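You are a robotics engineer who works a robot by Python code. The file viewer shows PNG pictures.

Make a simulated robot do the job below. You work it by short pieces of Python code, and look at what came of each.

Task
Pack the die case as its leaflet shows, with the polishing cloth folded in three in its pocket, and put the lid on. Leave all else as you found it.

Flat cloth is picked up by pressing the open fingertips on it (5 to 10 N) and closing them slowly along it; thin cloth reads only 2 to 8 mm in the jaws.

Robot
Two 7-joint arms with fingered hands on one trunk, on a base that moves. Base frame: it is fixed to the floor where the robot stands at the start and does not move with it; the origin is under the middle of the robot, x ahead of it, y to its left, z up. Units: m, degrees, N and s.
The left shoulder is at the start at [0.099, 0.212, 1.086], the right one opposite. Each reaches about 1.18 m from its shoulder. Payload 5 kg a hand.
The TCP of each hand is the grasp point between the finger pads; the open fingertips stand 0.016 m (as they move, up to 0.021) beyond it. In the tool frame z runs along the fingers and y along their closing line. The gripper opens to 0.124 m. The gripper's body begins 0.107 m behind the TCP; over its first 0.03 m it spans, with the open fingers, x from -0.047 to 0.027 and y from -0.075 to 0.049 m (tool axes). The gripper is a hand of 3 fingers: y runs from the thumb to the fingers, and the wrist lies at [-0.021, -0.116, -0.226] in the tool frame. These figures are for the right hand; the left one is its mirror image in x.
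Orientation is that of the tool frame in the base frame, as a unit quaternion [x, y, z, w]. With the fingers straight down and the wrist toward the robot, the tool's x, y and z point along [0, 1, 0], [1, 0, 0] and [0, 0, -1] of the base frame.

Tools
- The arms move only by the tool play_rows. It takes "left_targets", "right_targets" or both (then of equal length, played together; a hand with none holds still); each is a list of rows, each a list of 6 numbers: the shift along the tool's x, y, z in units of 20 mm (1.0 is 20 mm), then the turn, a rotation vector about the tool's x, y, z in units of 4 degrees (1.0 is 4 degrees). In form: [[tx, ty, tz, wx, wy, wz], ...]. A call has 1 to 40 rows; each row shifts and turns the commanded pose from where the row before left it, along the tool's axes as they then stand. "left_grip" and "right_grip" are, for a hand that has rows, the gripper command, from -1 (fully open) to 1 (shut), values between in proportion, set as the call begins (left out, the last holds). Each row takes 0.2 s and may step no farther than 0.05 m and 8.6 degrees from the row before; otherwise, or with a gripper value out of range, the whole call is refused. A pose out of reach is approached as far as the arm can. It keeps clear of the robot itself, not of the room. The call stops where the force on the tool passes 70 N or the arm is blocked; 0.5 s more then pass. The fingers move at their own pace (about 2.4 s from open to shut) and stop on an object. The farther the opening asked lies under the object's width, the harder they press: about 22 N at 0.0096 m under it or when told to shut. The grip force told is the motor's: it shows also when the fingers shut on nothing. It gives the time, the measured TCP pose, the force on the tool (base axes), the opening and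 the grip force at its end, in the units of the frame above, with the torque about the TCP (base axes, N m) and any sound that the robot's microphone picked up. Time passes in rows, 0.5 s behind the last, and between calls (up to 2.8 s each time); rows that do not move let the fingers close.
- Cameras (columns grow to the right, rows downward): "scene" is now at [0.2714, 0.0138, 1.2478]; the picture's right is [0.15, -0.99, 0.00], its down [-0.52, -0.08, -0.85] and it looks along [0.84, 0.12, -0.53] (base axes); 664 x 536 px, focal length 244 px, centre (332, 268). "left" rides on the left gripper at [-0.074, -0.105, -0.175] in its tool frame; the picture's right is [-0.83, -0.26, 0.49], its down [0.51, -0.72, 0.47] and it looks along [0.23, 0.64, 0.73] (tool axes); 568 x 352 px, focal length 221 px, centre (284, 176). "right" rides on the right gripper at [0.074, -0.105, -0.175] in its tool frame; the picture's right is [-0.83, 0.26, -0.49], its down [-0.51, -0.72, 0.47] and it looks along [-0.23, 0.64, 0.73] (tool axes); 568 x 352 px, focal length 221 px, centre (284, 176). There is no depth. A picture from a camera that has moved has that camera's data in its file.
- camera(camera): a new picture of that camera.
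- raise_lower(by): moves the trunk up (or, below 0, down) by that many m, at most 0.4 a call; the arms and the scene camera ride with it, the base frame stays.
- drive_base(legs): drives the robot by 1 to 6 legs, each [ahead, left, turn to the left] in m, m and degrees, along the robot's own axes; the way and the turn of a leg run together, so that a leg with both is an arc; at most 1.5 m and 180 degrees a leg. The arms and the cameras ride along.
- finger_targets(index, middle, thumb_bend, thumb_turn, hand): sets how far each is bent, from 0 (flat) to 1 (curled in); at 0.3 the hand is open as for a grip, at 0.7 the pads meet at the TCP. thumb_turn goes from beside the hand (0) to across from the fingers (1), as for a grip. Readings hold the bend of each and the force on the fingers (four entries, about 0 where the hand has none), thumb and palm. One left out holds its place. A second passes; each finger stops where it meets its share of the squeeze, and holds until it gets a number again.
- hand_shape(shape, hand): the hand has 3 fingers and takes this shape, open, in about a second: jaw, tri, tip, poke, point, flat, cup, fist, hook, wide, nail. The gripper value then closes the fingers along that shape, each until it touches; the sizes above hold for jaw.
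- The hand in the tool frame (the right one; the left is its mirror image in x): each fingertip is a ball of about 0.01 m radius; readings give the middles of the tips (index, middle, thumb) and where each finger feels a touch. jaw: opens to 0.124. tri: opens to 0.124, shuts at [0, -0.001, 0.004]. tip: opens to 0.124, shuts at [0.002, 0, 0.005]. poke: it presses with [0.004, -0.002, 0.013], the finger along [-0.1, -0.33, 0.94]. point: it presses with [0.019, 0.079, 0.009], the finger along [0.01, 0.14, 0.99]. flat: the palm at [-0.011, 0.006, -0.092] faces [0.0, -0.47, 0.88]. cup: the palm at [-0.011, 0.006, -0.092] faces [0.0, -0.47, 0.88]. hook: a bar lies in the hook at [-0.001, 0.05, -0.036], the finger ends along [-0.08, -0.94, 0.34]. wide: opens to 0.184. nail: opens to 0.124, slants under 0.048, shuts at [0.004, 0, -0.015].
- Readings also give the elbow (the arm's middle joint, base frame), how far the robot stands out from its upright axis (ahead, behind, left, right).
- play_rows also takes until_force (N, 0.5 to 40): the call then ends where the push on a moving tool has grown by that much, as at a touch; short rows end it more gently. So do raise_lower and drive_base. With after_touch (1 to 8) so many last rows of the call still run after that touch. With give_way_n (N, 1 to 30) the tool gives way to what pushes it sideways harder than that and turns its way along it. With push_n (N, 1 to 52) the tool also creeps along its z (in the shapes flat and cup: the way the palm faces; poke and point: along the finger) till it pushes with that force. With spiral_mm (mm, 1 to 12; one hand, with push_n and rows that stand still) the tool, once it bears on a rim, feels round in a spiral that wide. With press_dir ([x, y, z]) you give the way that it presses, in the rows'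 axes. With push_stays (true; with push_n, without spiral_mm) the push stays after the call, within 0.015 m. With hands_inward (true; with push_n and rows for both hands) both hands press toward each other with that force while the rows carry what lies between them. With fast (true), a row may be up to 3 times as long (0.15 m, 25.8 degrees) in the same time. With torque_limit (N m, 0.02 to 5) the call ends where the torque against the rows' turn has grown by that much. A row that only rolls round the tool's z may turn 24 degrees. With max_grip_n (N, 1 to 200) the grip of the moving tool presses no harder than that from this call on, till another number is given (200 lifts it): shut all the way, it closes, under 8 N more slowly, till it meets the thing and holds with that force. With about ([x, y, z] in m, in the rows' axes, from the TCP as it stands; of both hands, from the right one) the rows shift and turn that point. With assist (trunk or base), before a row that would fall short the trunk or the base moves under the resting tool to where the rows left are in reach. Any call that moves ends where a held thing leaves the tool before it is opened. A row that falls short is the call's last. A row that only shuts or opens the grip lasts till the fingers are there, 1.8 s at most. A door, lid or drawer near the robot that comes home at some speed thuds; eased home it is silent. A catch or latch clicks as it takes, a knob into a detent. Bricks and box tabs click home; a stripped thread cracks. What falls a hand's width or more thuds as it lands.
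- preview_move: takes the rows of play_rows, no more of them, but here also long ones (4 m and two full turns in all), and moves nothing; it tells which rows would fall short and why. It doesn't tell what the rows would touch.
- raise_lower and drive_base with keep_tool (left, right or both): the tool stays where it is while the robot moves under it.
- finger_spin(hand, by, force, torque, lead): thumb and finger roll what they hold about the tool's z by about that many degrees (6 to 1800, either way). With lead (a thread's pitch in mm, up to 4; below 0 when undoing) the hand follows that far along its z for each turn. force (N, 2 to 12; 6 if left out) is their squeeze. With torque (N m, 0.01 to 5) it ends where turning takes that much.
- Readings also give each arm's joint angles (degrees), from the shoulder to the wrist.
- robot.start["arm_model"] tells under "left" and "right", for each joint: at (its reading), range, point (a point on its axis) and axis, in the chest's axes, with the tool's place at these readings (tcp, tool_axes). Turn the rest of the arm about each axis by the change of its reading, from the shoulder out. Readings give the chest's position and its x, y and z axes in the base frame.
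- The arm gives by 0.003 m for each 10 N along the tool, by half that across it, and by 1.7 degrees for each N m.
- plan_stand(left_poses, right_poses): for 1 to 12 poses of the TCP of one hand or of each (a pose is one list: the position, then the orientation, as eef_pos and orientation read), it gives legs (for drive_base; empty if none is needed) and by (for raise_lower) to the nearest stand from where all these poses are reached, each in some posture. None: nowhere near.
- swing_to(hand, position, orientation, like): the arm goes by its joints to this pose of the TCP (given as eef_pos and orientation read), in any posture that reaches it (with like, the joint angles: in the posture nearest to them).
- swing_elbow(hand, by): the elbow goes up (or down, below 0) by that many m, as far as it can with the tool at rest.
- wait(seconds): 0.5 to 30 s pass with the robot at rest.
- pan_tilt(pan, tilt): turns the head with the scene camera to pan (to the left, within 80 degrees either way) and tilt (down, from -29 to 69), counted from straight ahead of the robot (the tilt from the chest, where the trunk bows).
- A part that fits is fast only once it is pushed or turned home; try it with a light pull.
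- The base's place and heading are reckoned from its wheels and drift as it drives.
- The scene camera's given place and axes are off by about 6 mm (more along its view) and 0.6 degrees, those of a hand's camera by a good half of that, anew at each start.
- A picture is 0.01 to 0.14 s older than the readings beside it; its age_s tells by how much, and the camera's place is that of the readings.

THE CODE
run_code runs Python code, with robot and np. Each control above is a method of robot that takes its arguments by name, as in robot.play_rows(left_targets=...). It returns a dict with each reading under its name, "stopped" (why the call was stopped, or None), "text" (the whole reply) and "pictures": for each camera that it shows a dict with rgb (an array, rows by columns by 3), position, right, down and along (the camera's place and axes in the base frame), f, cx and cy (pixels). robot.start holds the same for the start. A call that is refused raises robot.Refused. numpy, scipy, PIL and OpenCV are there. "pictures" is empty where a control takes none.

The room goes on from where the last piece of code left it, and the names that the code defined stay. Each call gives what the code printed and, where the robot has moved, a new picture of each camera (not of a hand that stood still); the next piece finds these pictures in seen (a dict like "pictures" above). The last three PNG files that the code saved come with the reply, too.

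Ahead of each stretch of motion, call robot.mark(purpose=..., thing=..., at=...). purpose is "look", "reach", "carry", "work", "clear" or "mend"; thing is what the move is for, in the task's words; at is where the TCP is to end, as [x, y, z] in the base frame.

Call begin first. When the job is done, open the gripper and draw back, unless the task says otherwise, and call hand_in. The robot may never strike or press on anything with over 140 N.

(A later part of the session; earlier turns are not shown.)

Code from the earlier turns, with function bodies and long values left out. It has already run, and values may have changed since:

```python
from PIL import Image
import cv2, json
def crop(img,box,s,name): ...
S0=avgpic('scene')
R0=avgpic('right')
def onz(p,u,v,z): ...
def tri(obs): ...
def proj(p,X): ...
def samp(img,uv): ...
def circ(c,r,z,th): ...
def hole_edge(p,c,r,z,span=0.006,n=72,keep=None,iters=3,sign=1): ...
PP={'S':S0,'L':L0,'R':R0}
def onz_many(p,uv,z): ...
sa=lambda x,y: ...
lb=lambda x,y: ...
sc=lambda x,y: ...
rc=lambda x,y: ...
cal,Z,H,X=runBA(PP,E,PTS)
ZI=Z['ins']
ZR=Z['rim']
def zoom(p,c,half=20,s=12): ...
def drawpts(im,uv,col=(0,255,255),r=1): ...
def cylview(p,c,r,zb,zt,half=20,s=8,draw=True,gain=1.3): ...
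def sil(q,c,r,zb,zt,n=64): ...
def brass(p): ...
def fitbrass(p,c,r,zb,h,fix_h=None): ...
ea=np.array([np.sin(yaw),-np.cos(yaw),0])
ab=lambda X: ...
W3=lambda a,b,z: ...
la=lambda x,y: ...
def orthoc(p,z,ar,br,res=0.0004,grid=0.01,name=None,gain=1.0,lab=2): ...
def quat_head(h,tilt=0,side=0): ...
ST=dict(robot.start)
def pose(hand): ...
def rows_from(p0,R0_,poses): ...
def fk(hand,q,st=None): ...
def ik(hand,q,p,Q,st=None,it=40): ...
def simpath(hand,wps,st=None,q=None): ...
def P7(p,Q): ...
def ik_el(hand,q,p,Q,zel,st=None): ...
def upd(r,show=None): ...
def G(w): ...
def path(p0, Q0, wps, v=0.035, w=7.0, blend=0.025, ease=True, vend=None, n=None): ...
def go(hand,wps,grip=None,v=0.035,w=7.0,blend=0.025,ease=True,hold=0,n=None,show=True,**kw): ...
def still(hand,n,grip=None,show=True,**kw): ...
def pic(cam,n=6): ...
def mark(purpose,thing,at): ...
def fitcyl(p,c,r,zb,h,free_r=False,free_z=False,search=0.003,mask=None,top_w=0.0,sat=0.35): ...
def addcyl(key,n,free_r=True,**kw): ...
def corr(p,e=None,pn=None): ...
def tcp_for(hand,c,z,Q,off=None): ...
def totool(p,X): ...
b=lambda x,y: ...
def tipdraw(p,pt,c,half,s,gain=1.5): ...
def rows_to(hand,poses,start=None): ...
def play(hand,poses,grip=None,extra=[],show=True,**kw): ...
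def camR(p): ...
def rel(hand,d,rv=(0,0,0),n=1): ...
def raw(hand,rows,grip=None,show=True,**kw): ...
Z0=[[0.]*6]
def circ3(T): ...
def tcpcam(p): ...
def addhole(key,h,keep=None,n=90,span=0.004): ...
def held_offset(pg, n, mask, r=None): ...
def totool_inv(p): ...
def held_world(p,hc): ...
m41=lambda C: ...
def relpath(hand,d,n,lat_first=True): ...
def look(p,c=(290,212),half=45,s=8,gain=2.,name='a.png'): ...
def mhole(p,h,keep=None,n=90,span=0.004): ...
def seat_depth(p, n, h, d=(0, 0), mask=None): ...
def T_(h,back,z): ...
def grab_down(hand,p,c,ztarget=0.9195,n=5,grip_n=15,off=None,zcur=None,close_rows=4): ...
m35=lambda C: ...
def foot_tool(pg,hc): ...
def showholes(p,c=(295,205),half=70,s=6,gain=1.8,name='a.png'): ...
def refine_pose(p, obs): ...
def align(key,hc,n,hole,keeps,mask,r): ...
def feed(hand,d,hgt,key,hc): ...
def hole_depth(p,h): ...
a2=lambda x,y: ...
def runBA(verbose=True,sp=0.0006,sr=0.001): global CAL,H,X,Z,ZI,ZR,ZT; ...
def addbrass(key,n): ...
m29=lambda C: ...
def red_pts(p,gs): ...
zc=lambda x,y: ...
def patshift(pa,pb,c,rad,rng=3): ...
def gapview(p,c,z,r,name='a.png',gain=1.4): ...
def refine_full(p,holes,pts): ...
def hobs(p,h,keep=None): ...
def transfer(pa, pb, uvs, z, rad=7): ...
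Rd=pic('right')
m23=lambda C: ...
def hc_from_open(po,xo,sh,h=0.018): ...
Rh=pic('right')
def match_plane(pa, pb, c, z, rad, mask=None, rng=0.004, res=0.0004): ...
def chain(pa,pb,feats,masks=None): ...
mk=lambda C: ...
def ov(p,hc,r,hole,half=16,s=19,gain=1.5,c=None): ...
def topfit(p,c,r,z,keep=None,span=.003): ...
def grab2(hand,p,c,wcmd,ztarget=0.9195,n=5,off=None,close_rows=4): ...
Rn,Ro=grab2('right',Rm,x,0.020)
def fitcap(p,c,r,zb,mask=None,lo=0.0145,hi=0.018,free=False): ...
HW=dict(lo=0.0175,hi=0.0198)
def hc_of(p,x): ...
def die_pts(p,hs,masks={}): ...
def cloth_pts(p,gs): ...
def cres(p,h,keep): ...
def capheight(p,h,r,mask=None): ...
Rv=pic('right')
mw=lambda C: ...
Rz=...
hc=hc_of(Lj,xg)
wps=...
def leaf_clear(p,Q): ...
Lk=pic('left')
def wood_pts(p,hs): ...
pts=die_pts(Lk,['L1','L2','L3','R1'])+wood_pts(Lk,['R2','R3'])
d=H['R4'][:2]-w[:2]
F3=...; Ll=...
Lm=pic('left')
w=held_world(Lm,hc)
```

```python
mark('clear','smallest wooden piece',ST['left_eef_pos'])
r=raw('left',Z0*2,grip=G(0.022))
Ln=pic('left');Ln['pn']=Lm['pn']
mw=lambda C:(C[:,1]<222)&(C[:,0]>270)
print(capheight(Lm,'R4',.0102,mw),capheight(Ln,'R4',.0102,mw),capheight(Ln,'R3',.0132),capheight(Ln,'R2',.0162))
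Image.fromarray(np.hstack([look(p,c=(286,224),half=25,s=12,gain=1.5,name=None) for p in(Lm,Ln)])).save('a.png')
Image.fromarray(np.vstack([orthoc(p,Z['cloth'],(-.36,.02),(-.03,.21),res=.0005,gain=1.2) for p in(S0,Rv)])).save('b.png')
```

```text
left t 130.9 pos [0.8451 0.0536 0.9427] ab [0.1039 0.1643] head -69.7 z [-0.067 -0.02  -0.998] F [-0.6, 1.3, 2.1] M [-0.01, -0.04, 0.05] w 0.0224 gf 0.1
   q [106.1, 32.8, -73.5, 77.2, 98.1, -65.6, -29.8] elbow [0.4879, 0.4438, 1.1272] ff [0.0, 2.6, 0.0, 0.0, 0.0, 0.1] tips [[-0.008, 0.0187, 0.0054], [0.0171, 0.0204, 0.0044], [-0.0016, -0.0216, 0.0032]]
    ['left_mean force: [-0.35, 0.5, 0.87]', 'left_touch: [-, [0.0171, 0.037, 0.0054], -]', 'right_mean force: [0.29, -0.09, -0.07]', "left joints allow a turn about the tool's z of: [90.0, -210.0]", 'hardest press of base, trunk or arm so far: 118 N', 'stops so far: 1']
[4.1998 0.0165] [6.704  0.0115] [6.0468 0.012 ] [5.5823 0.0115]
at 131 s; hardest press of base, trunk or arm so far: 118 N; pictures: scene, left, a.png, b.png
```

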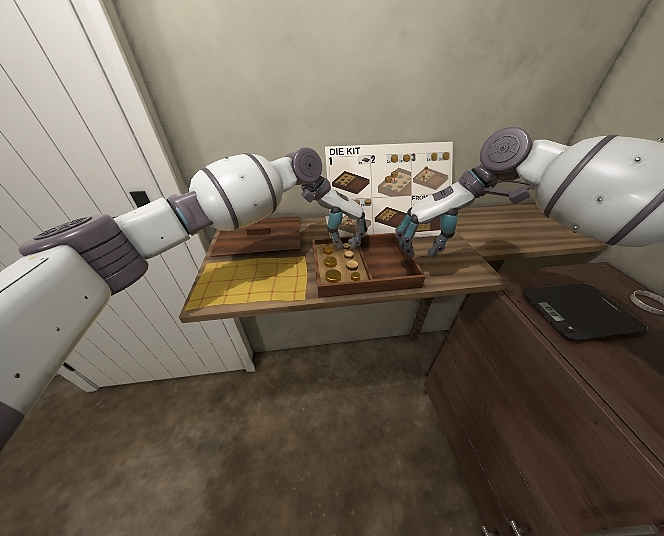

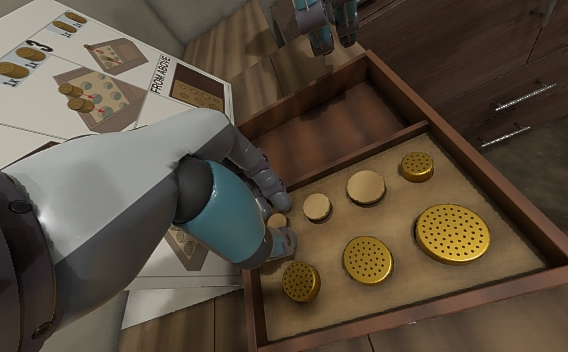

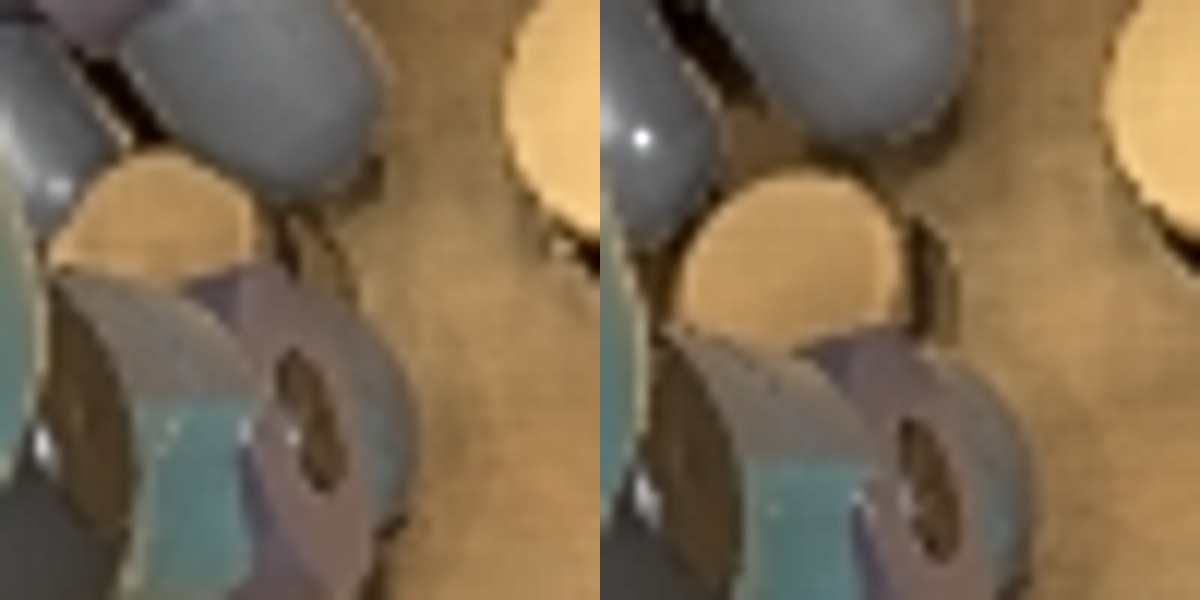

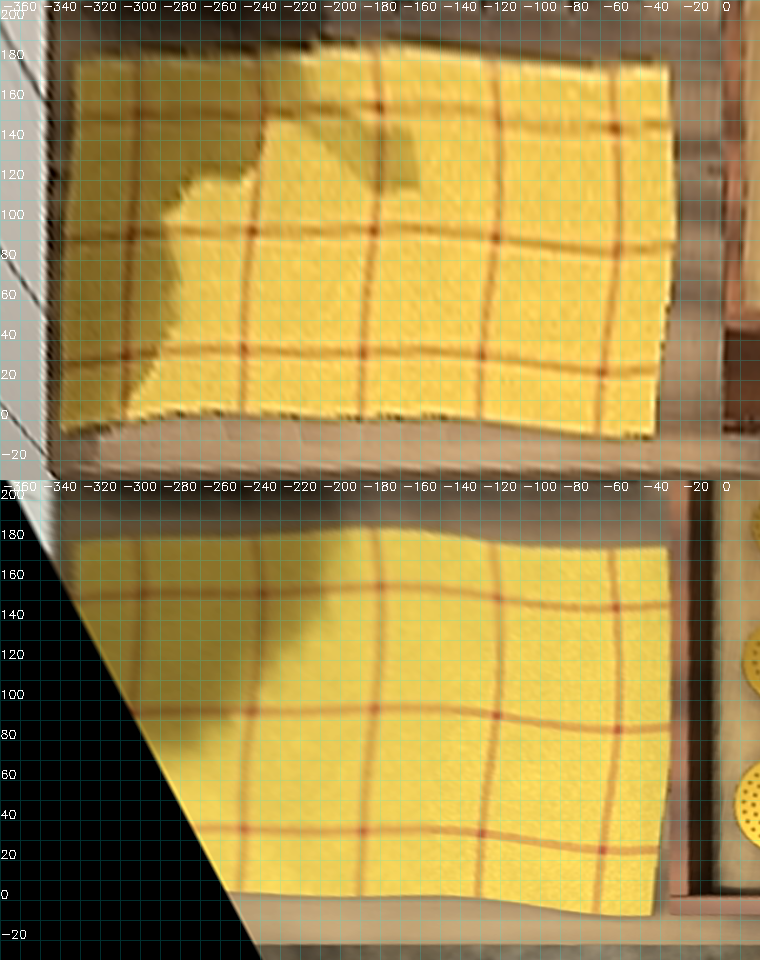

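```python
QL=quat_head(15.4-90);QR=quat_head(15.4+90)
print('floor corner',tri([(corr(Ro),173,81),(corr(Lm),368,83)]), tri([(corr(Rd),31,195),(corr(R0),583/4,262/4)]))
crop(Ro['rgb'],(140,30,320,150),6,'b.png');crop(Lm['rgb'],(300,30,460,150),6,'c.png')
pl=lambda a,b,z:(W3(a,b,z),QL);pr=lambda a,b,z:(W3(a,b,z),QR)
wl=[pl(-0.124,0.143,0.99),pl(-0.124,0.143,0.918),pl(-0.124,0.143,1.16),pl(0.16,0.155,1.16),pl(0.255,0.155,1.02),pl(0.175,0.155,0.945)]
wr=[pr(-0.130,0.033,0.99),pr(-0.130,0.033,0.918),pr(-0.130,0.033,1.16),pr(0.154,0.045,1.16),pr(0.25,0.045,1.02),pr(0.17,0.045,0.945)]
simpath('left',wl);simpath('right',wr)
print(robot.preview_move(left_targets=rows_to('left',wl),right_targets=rows_to('right',wr))['text'])
# is the room at the left elbow free?
ims=[]
for p in(Rh,Rz):
    im=p['rgb'].copy();q=corr(p)
    for P_ in[(0.36,0.6,1.1),(0.36,0.6,0.8),(0.36,0.6,0.4),(0.36,0.6,0),(0.25,0.75,1.1),(0.25,0.75,0.6),(0.25,0.75,0)]:
        uv=proj(q,P_);print(P_,uv.round(0));cv2.circle(im,(int(uv[0]),int(uv[1])),3,(255,0,0),-1)
    ims.append(im)
Image.fromarray(np.hstack(ims)).save('a.png')
```

```text
floor corner (array([ 0.7627, -0.0491,  1.0008]), array([0.026, 0.026])) (array([ 0.7381, -0.1279,  1.0346]), array([0.0557, 0.0557]))
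left [0.764 0.268 0.99 ] [104.  56. -68.  90. 107. -72. -44.] 0.0 elbow [0.366 0.589 1.147] ab [-0.5391 -0.1551]
left [0.764 0.268 0.918] [ 99.  56. -69.  90. 105. -67. -47.] 0.0 elbow [0.361 0.588 1.121] ab [-0.5399 -0.1609]
left [0.764 0.268 1.16 ] [117.  53. -65.  86. 111. -85. -38.] 0.0 elbow [0.392 0.573 1.212] ab [-0.5173 -0.1345]
left [ 0.851 -0.003  1.16 ] [121.  25. -70.  71. 102. -77. -28.] 0.0 elbow [0.523 0.385 1.237] ab [-0.301  -0.0583]
left [ 0.876 -0.095  1.02 ] [114.  17. -74.  65.  97. -68. -30.] 0.0 elbow [0.543 0.317 1.173] ab [-0.2303 -0.0572]
left [ 0.855 -0.017  0.945] [108.  26. -75.  74.  96. -64. -32.] 0.0001 elbow [0.514 0.391 1.129] ab [-0.3097 -0.0656]
right [0.656 0.244 0.99 ] [117.  12. -86.  86. 108. -62. -36.] 0.0 elbow [ 0.551 -0.275  1.19 ] ab [ 0.3431 -0.2064]
right [0.656 0.244 0.918] [112.  12. -88.  85. 105. -59. -38.] 0.0 elbow [ 0.548 -0.275  1.152] ab [ 0.3418 -0.2093]
right [0.656 0.244 1.16 ] [127.  10. -79.  82. 116. -72. -33.] 0.0 elbow [ 0.548 -0.261  1.28 ] ab [ 0.3288 -0.2056]
right [ 0.743 -0.026  1.16 ] [124.  32. -75.  82. 121. -85. -52.] 0.0 elbow [ 0.499 -0.434  1.253] ab [ 0.4823 -0.299 ]
right [ 0.769 -0.119  1.02 ] [114.  39. -77.  81. 118. -82. -64.] 0.0 elbow [ 0.468 -0.487  1.183] ab [ 0.5246 -0.3425]
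right [ 0.748 -0.042  0.945] [110.  35. -80.  85. 113. -73. -60.] 0.0001 elbow [ 0.483 -0.458  1.149] ab [ 0.5007 -0.3205]
every row is in reach
left fingertips at the last pose, as now bent (base frame): [[0.852, -0.038, 0.939], [0.876, -0.034, 0.94], [0.848, 0.002, 0.941]]
right fingertips at the last pose, as now bent (base frame): [[0.733, -0.019, 0.941], [0.755, -0.012, 0.942], [0.755, -0.068, 0.942]]
(0.36, 0.6, 1.1) [ 212. -198.]
(0.36, 0.6, 0.8) [183.  -4.]
(0.36, 0.6, 0.4) [167. 104.]
(0.36, 0.6, 0) [159. 159.]
(0.25, 0.75, 1.1) [ 189. -226.]
(0.25, 0.75, 0.6) [164.  25.]
(0.25, 0.75, 0) [153. 130.]
(0.36, 0.6, 1.1) [ 247. -135.]
(0.36, 0.6, 0.8) [214.  -1.]
(0.36, 0.6, 0.4) [192.  90.]
(0.36, 0.6, 0) [179. 141.]
(0.25, 0.75, 1.1) [ 232. -159.]
(0.25, 0.75, 0.6) [195.  23.]
(0.25, 0.75, 0) [176. 116.]
at 131 s; hardest press of base, trunk or arm so far: 118 N; pictures: scene, b.png, c.png, a.png
```

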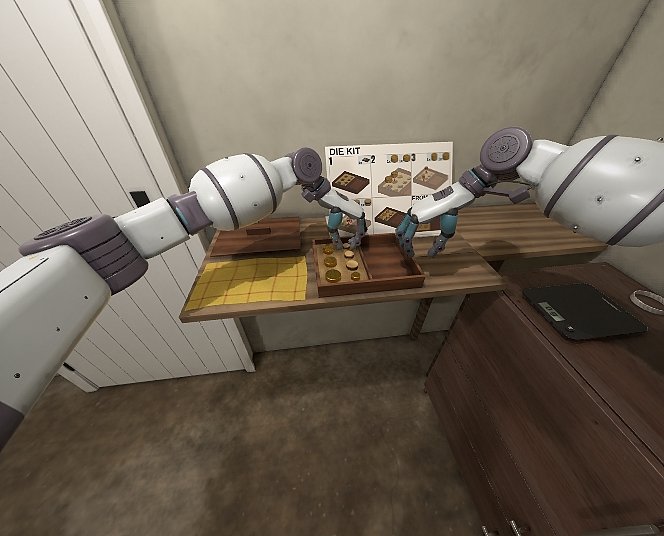

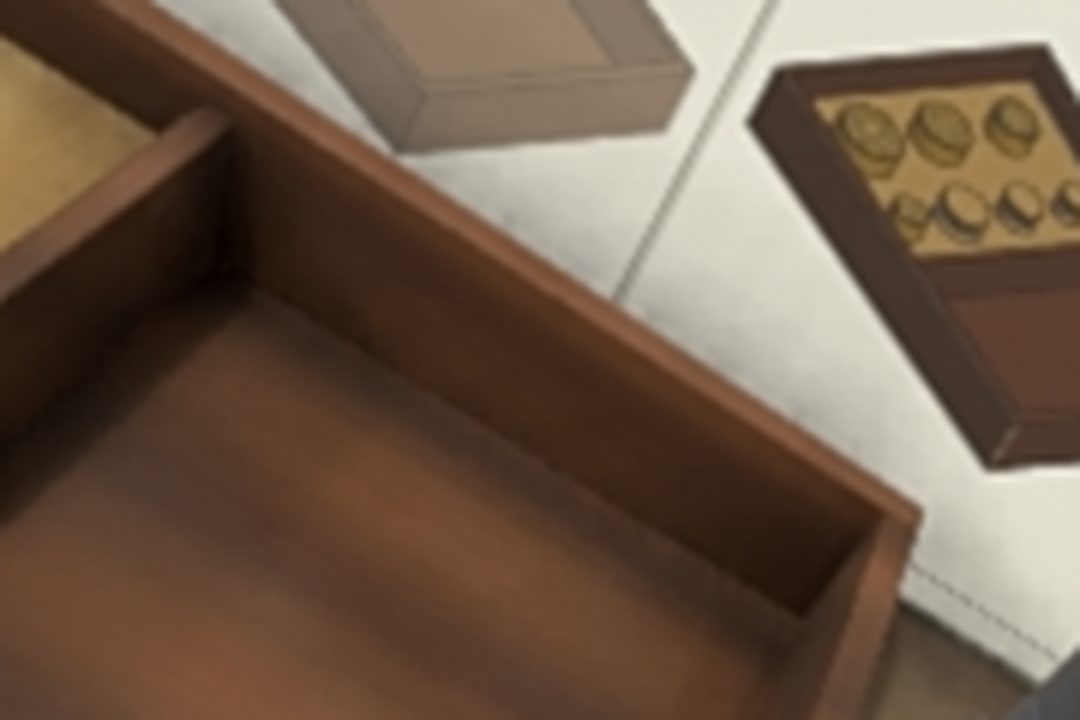

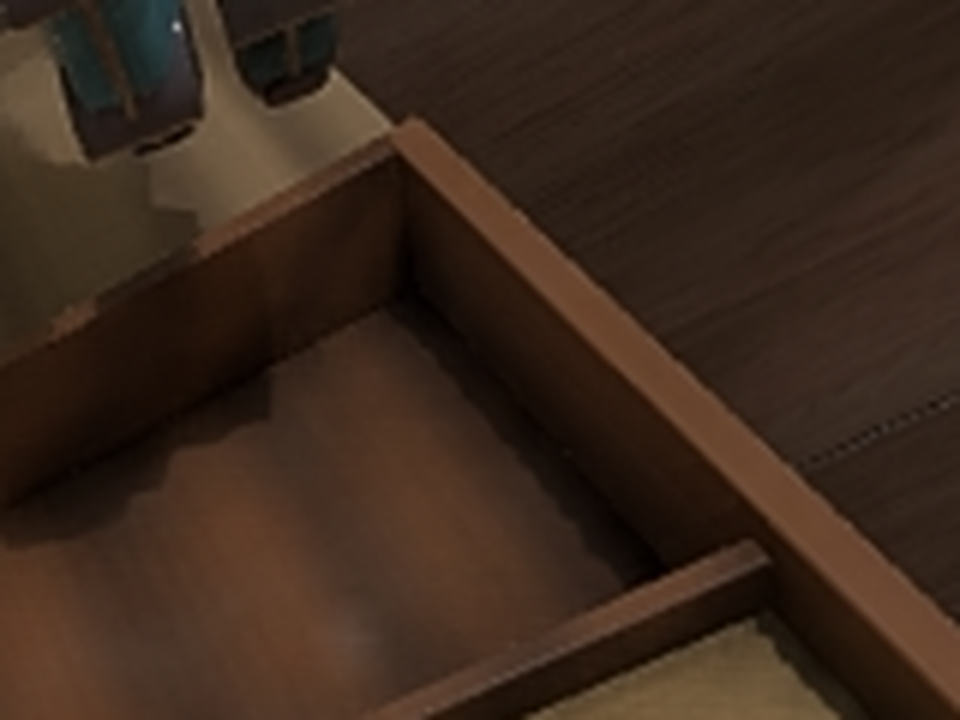

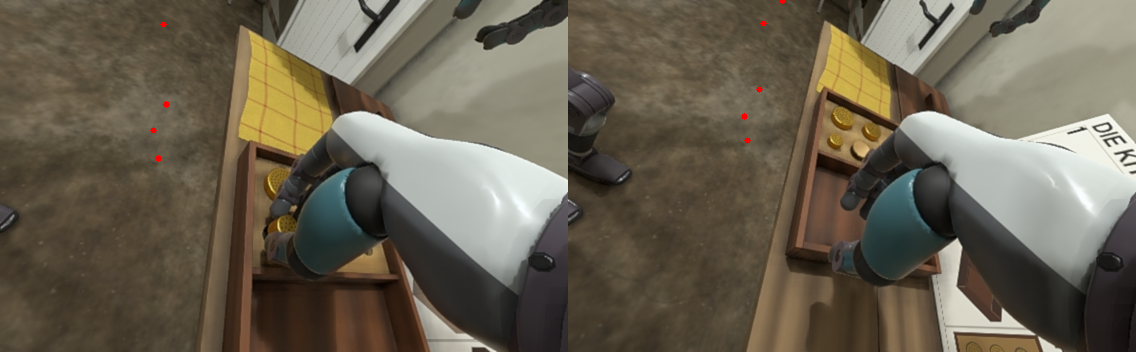

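```python
def zfloor(p,top,bot):
    q=corr(p);T=onz(q,*top,ZR);zs=np.arange(.895,.93,.0002);e=[np.linalg.norm(proj(q,[T[0],T[1],z])-bot) for z in zs];return ab(T),round(zs[np.argmin(e)],4),round(min(e),2)
print(zfloor(Ro,(140+883/6,30+517/6),np.array([140+802/6,30+612/6])),zfloor(Lm,(300+402/6,30+152/6),np.array([300+403/6,30+295/6])))
def go2(wl,wr,gl=None,gr=None,v=0.035,blend=0.025,n=None,hold=0,ease=True,show=True,**kw):
    (pL,QL0),(pR,QR0)=pose('left'),pose('right')
    if n is None: n=max(len(path(pL,QL0,wl,v,7,blend,ease)),len(path(pR,QR0,wr,v,7,blend,ease)))
    a=dict(left_targets=rows_from(pL,QL0,path(pL,QL0,wl,v,7,blend,ease,n=n))+Z0*hold,right_targets=rows_from(pR,QR0,path(pR,QR0,wr,v,7,blend,ease,n=n))+Z0*hold)
    if gl is not None:a['left_grip']=gl
    if gr is not None:a['right_grip']=gr
    r=robot.play_rows(**a,**kw);upd(r,'left' if show else None)
    if show:upd(dict(r,stopped=None,text=''),'right')
    return r
def raw2(rl,rr,gl=None,gr=None,show=True,**kw):
    a=dict(left_targets=rl,right_targets=rr)
    if gl is not None:a['left_grip']=gl
    if gr is not None:a['right_grip']=gr
    r=robot.play_rows(**a,**kw);upd(r,'left' if show else None)
    if show:upd(dict(r,stopped=None,text=''),'right')
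    return r
r=raw('left',rel('left',np.array([0,0,0.01])-ea*0.002)+rel('left',[0,0,0.018]),show=False)
mark('reach','polishing cloth',W3(-0.124,0.143,0.918))
p0,Q0=pose('left')
r=go2([(p0+[0,0,0.02],Q0),(W3(-0.02,0.15,0.995),QL),(W3(-0.115,0.143,0.975),QL),pl(-0.124,0.143,0.94)],
      [(W3(0.10,0.035,0.998),quat_head(100)),(W3(-0.03,0.033,0.995),QR),(W3(-0.12,0.033,0.975),QR),pr(-0.130,0.033,0.94)],gl=G(0.055),gr=G(0.055),v=0.04)
Sa=pic('scene');Lo=pic('left');R_a=pic('right')
crop(Sa['rgb'],(170,190,350,330),6,'a.png')
```

```text
(array([0.2727, 0.1988]), np.float64(0.911), np.float64(1.26)) (array([0.2727, 0.0014]), np.float64(0.9068), np.float64(3.8))
left t 135.1 pos [0.767  0.2674 0.94  ] ab [-0.123   0.1458] head -74.6 z [-0.002 -0.002 -1.   ] F [-0.7, -0.6, -0.2] M [-0.01, 0.03, -0.02] w 0.0537 gf 0.1
   q [100.8, 55.6, -68.7, 89.9, 105.7, -69.0, -46.4] elbow [0.3637, 0.5898, 1.1278] ff [0.0, 0.0, 0.0, 0.0, 0.1, 0.0] tips [[-0.0093, 0.0372, 0.005], [0.016, 0.0364, 0.0045], [0.0012, -0.0381, 0.0029]]
    ["left joints allow a turn about the tool's z of: [130.0, -70.0]", "right joints allow a turn about the tool's z of: [140.0, -80.0]", 'hardest press of base, trunk or arm so far: 118 N', 'stops so far: 1']
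right t 135.1 pos [0.6573 0.2441 0.9402] ab [-0.1297  0.0338] head 105.3 z [-0.002 -0.002 -1.   ] F [-0.3, 0.1, 0.1] M [-0.02, -0.01, 0.03] w 0.0519 gf 0.0
   q [113.6, 11.9, -87.7, 85.9, 105.7, -59.9, -37.1] elbow [0.5524, -0.2746, 1.1645] ff [0.1, 0.0, 0.0, 0.0, 0.0, 0.1] tips [[0.0092, 0.0367, 0.004], [-0.0149, 0.0369, 0.005], [-0.0003, -0.038, 0.0038]]
    ['']
at 135 s; hardest press of base, trunk or arm so far: 118 N; pictures: scene, right, left, a.png
```

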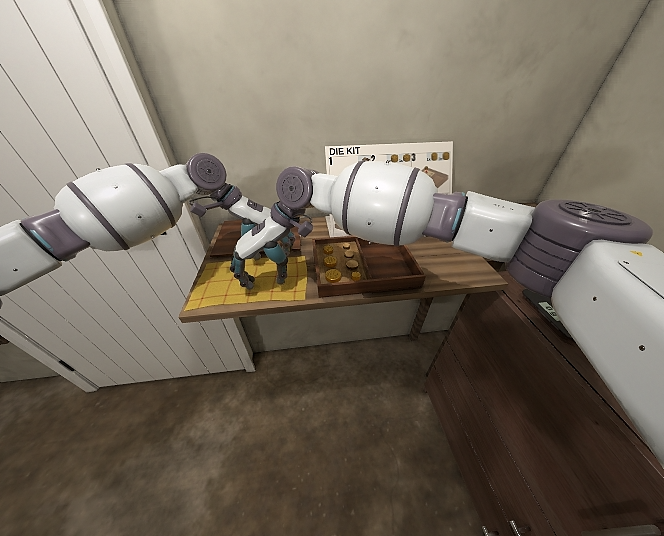

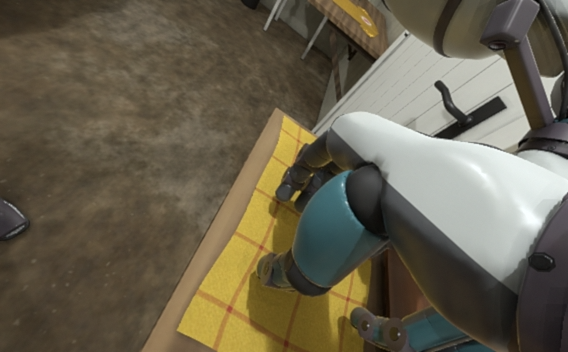

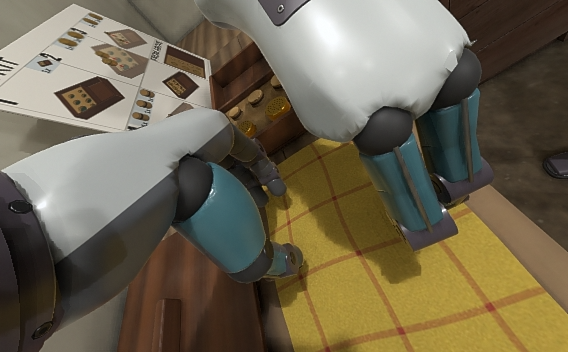

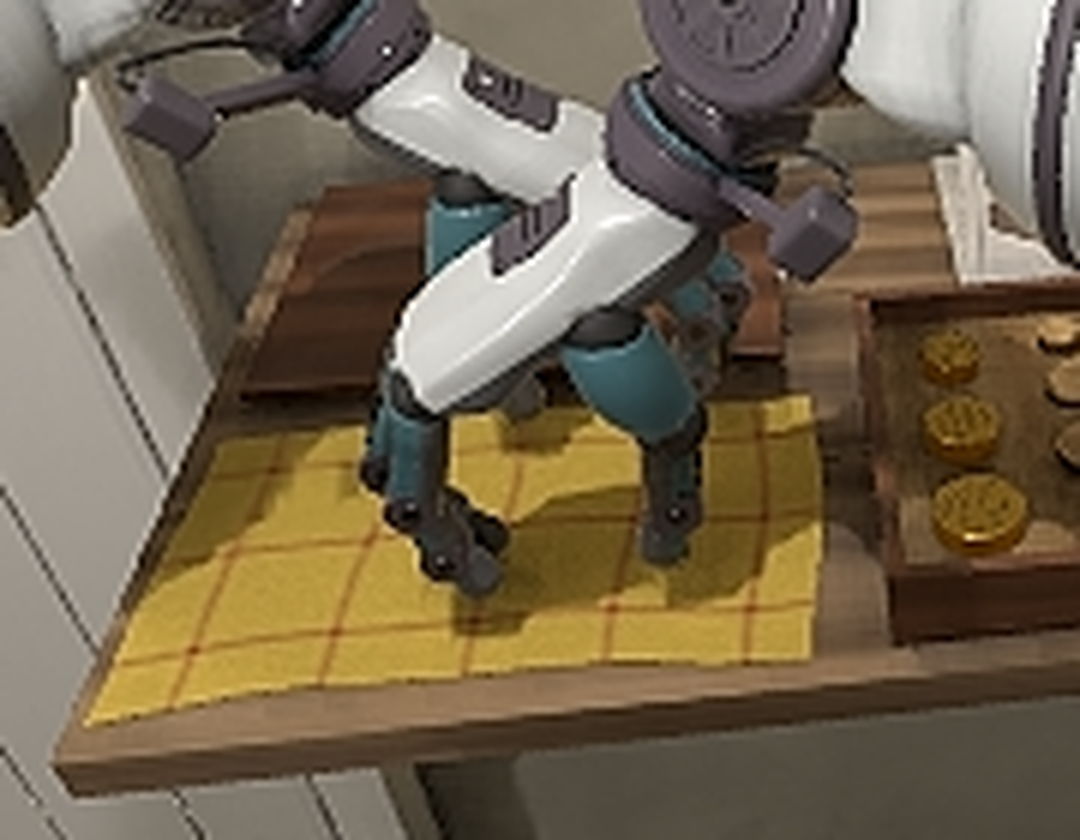

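```python
r=raw2(relpath('left',[-0.002*0.964,-0.002*0.266,-0.0185],4),relpath('right',[0,0,-0.0187],4),show=False)
r=raw2(Z0*4,Z0*4,push_n=6)
print(ST.get('left_touch'),ST.get('right_touch'))
```

```text
left t 137.6 pos [0.764  0.2678 0.9151] ab [-0.1242  0.143 ] head -74.6 z [ 0.002 -0.002 -1.   ] F [0.1, 0.5, 4.0] M [-0.04, -0.06, 0.01] w 0.0554 gf 0.0
   q [98.6, 55.6, -68.6, 90.0, 105.0, -67.2, -47.4] elbow [0.3611, 0.5877, 1.1165] ff [0.0, 0.1, 0.0, 0.1, 0.3, 0.0] tips [[-0.0093, 0.0372, 0.005], [0.016, 0.0364, 0.0045], [0.0012, -0.0381, 0.0029]]
    ['left_mean force: [0.53, 0.17, 2.35]', 'right_mean force: [0.32, -0.07, 3.34]', "left joints allow a turn about the tool's z of: [140.0, -80.0]", "right joints allow a turn about the tool's z of: [140.0, -80.0]", 'hardest press of base, trunk or arm so far: 118 N', 'stops so far: 1']
right t 137.6 pos [0.6569 0.2437 0.9152] ab [-0.1294  0.0334] head 105.2 z [ 0.  0. -1.] F [0.1, 0.4, 8.5] M [-0.03, 0.02, -0.02] w 0.0524 gf 0.0
   q [111.7, 12.0, -88.1, 85.6, 104.2, -59.0, -37.8] elbow [0.548, -0.2754, 1.1505] ff [0.0, 0.0, 0.0, 0.1, 0.0, 0.1] tips [[0.0078, 0.0363, 0.0049], [-0.0149, 0.0369, 0.005], [0.0001, -0.0388, 0.0037]]
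    ['']
[None, [0.0171, 0.037, 0.0054], None] [[0.0137, 0.0253, 0.0157], None, [0.0032, -0.0307, 0.0156]]
at 138 s; hardest press of base, trunk or arm so far: 118 N; pictures: scene, right, left
```

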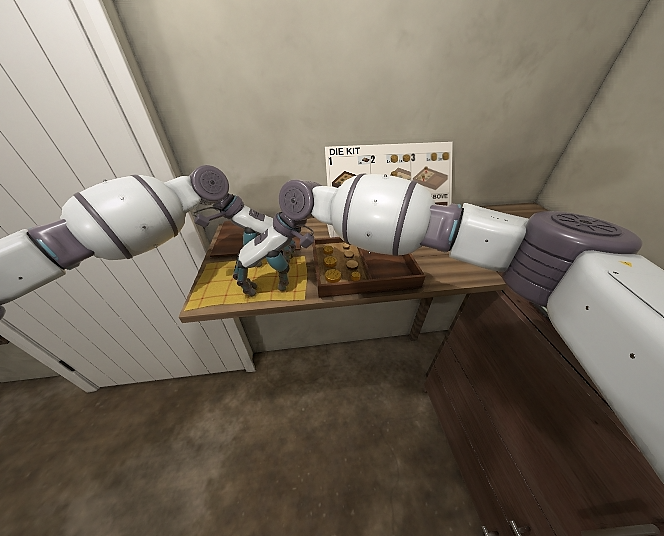

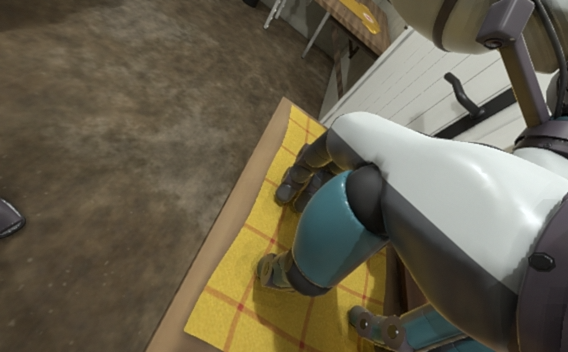

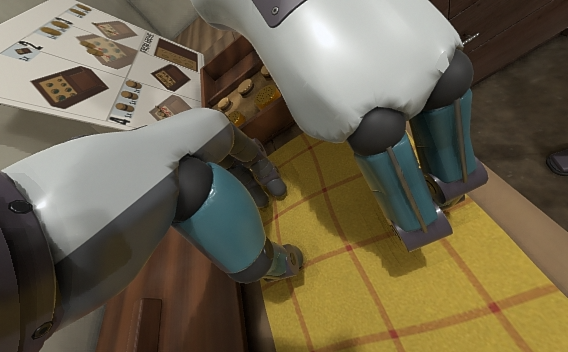

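```python
for k in('left_touch','right_touch'):ST.pop(k,None)
r=raw2(Z0*11,Z0*11,gl=1.0,gr=1.0,push_n=6,max_grip_n=7)
print(ST['left_bend'],ST['right_bend'])
Sb=pic('scene');Lp=pic('left');R_b=pic('right')
crop(Sb['rgb'],(170,220,350,330),6,'a.png');crop(Lp['rgb'],(200,100,568,352),3,'b.png');crop(R_b['rgb'],(150,80,400,352),3,'c.png')
```

```text
left t 140.3 pos [0.7638 0.2665 0.9169] ab [-0.123   0.1425] head -74.6 z [ 0.  0. -1.] F [-1.1, -1.6, 4.8] M [0.03, 0.03, 0.0] w 0.0 gf 6.6
   q [98.7, 55.5, -68.6, 89.9, 104.9, -67.4, -47.3] elbow [0.3572, 0.5875, 1.1149] ff [0.0, 0.0, 0.1, 0.0, 4.1, 0.1] tips [[-0.009, 0.0061, 0.0067], [0.016, 0.0034, 0.005], [0.0003, -0.0131, 0.0042]]
    ['left_mean force: [-0.13, 0.24, 5.98]', 'left_touch: [-, -, [-0.0052, -0.0183, 0.0168]]', 'right_mean force: [0.36, 0.09, 5.86]', "left joints allow a turn about the tool's z of: [140.0, -80.0]", "right joints allow a turn about the tool's z of: [140.0, -80.0]", 'hardest press of base, trunk or arm so far: 118 N', 'stops so far: 1']
right t 140.3 pos [0.6564 0.2443 0.9166] ab [-0.1301  0.033 ] head 105.3 z [ 0.    -0.002 -1.   ] F [0.3, 1.2, 6.6] M [-0.07, -0.04, 0.0] w 0.0 gf 6.8
   q [111.8, 11.9, -88.1, 85.6, 104.2, -59.0, -37.7] elbow [0.5507, -0.2764, 1.1505] ff [0.0, 0.0, 0.0, 0.0, 0.2, 0.1] tips [[0.0089, 0.0038, 0.0052], [-0.0161, 0.0038, 0.0049], [-0.0003, -0.0133, 0.004]]
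    ['']
[0.69, 0.71, 0.7, 1.0] [0.69, 0.71, 0.7, 1.0]
at 141 s; hardest press of base, trunk or arm so far: 118 N; pictures: scene, right, left, a.png, b.png, c.png
```

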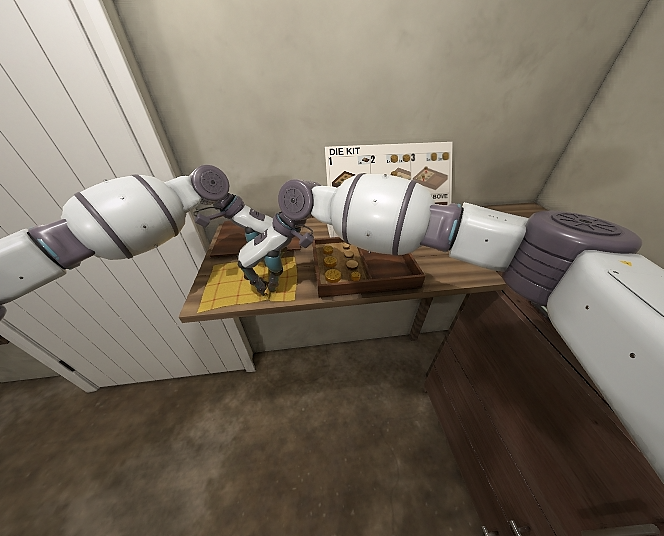

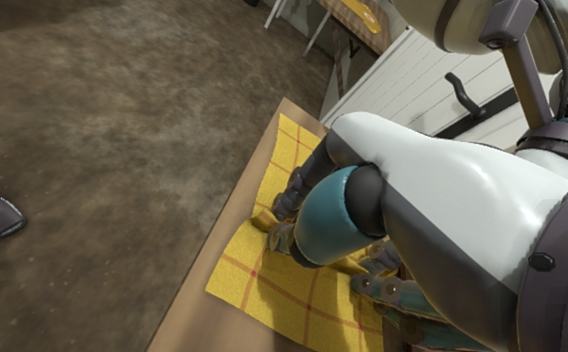

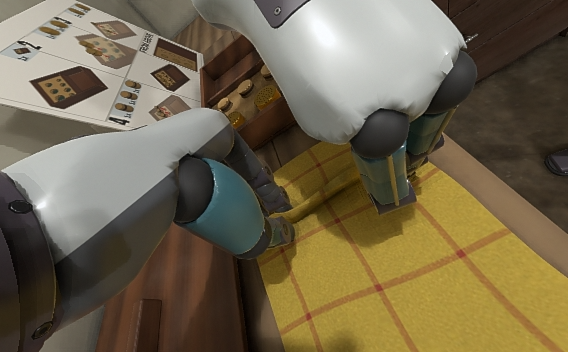

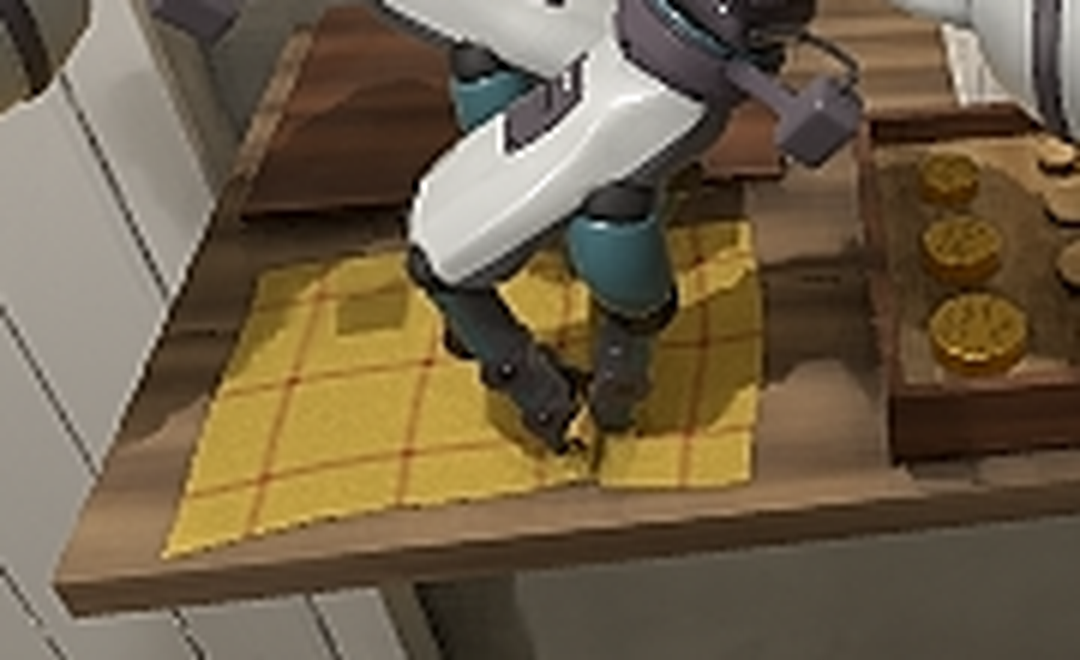

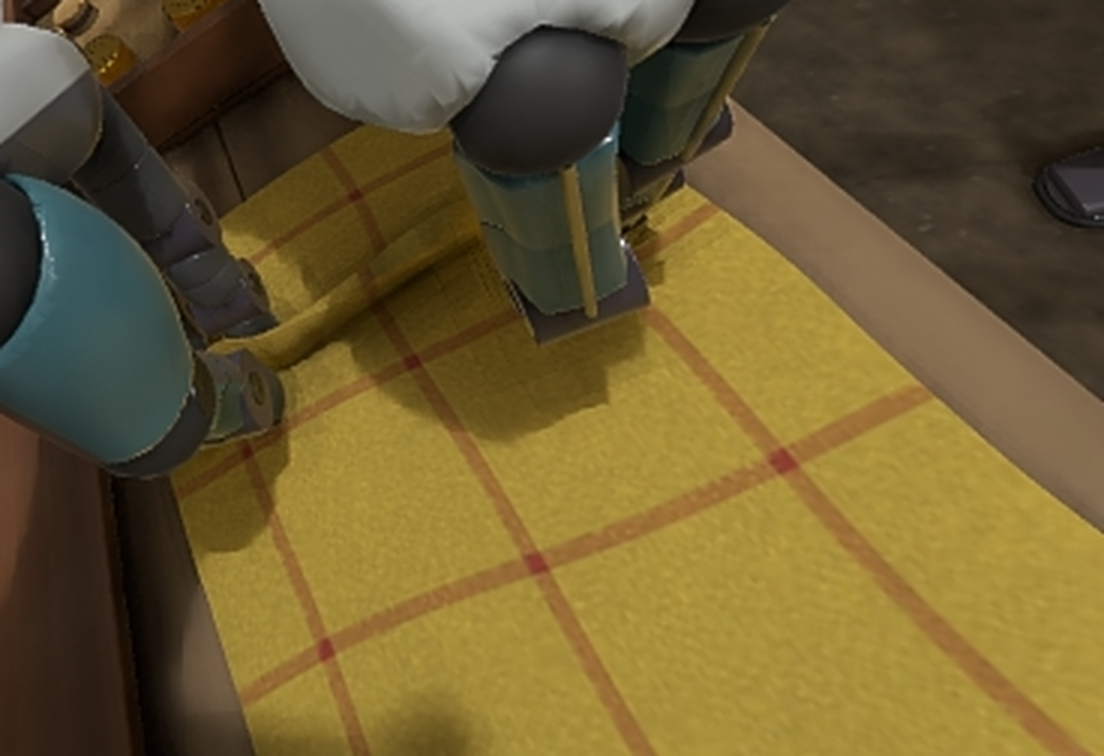

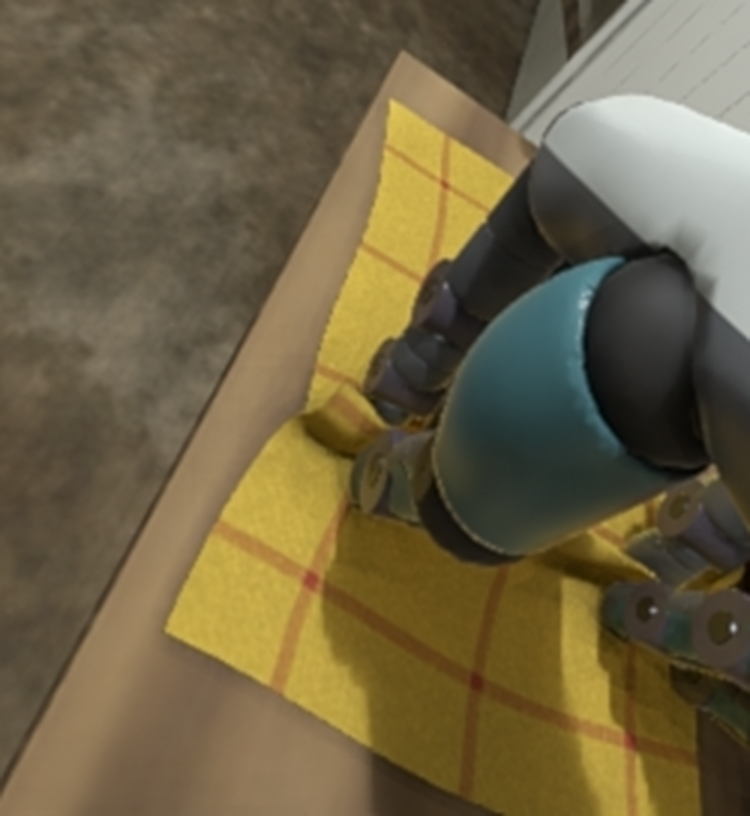

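```python
mark('carry','polishing cloth',W3(0.17,0.155,1.12))
r=go2([pl(-0.123,0.143,0.97),pl(-0.12,0.145,1.08),pl(-0.10,0.148,1.155)],[pr(-0.130,0.033,0.97),pr(-0.127,0.035,1.08),pr(-0.107,0.038,1.155)],v=0.02,max_grip_n=10)
Sc=pic('scene');Lq=pic('left');R_c=pic('right')
crop(Sc['rgb'],(170,130,370,330),5,'a.png')
```

```text
left t 144.4 pos [0.774  0.2455 1.1529] ab [-0.1     0.1467] head -74.6 z [ 0.    -0.002 -1.   ] F [0.6, -0.8, 0.8] M [0.01, 0.03, 0.05] w 0.0 gf 10.0
   q [115.9, 50.6, -64.2, 85.9, 109.3, -83.8, -37.2] elbow [0.4042, 0.5589, 1.2047] ff [0.0, 0.0, 0.0, 0.0, 0.1, 0.0] tips [[-0.0079, 0.0041, 0.0051], [0.0149, 0.0002, 0.004], [-0.0008, -0.0141, 0.0049]]
    ["left joints allow a turn about the tool's z of: [120.0, -80.0]", "right joints allow a turn about the tool's z of: [140.0, -80.0]", 'hardest press of base, trunk or arm so far: 118 N', 'stops so far: 1']
right t 144.4 pos [0.6671 0.2223 1.1511] ab [-0.106   0.0375] head 105.3 z [-0.002 -0.002 -1.   ] F [0.7, 0.9, -0.5] M [-0.01, 0.0, -0.01] w 0.0 gf 10.6
   q [125.7, 12.1, -78.5, 82.4, 115.3, -72.8, -34.5] elbow [0.5481, -0.2785, 1.2725] ff [0.1, 0.0, 0.0, 0.0, 0.0, 0.0] tips [[0.01, 0.0057, 0.0063], [-0.0153, 0.0025, 0.0049], [0.0002, -0.011, 0.004]]
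    ['']
at 146 s; hardest press of base, trunk or arm so far: 118 N; pictures: scene, right, left, a.png
```

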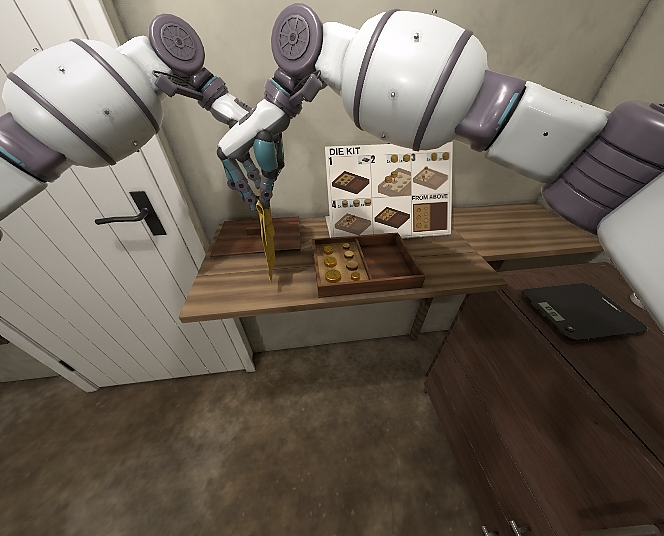

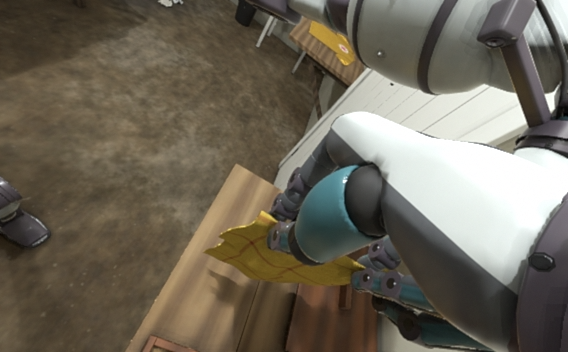

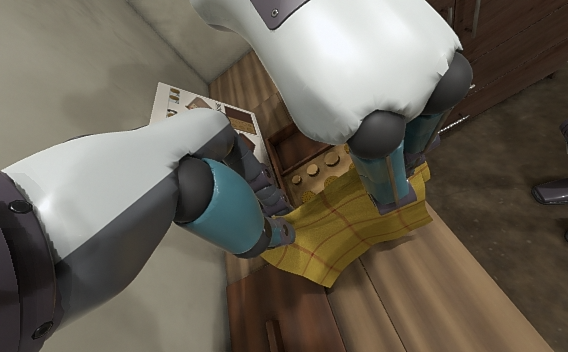

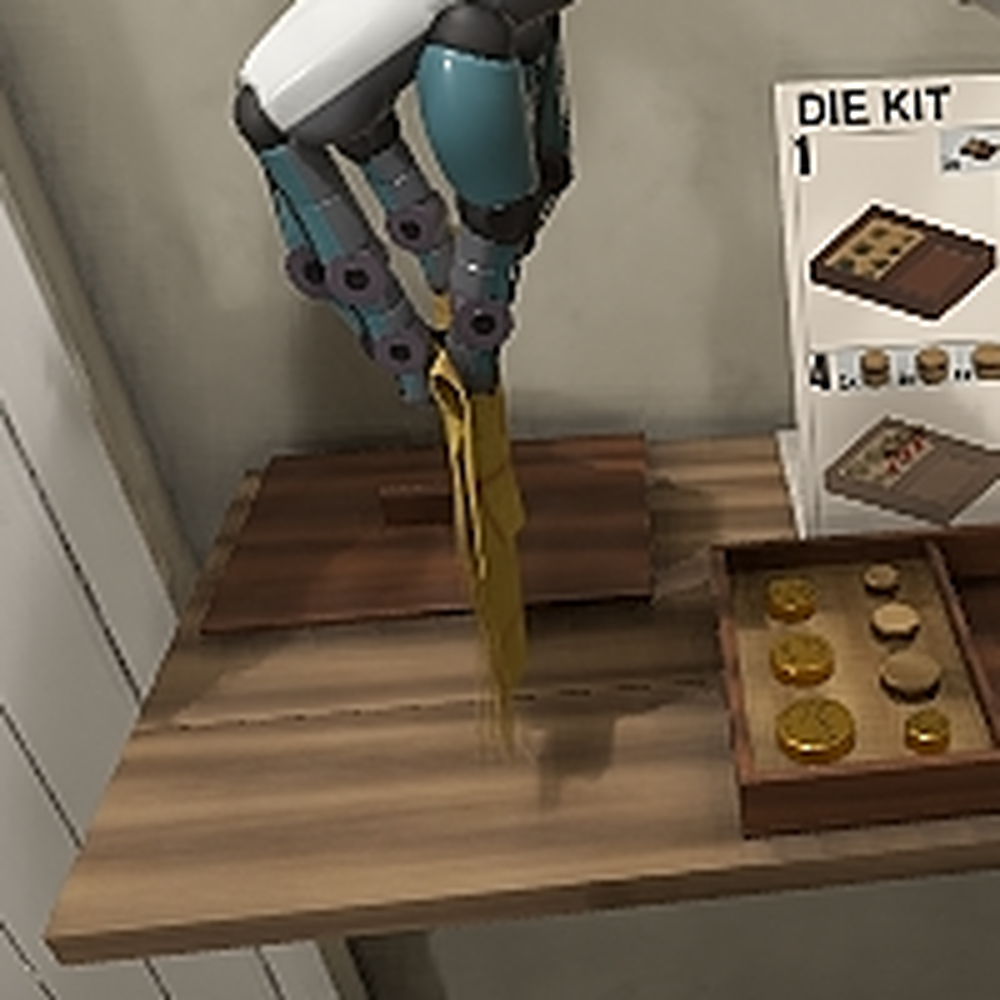

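```python
Sc=pic('scene',2);Lq=pic('left',2);R_c=pic('right',2)
crop(Sc['rgb'],(240,180,300,300),9,'a.png');crop(Lq['rgb'],(240,140,450,310),6,'b.png');crop(R_c['rgb'],(190,190,400,310),6,'c.png')
```

```text
at 146 s; hardest press of base, trunk or arm so far: 118 N; pictures: a.png, b.png, c.png
```

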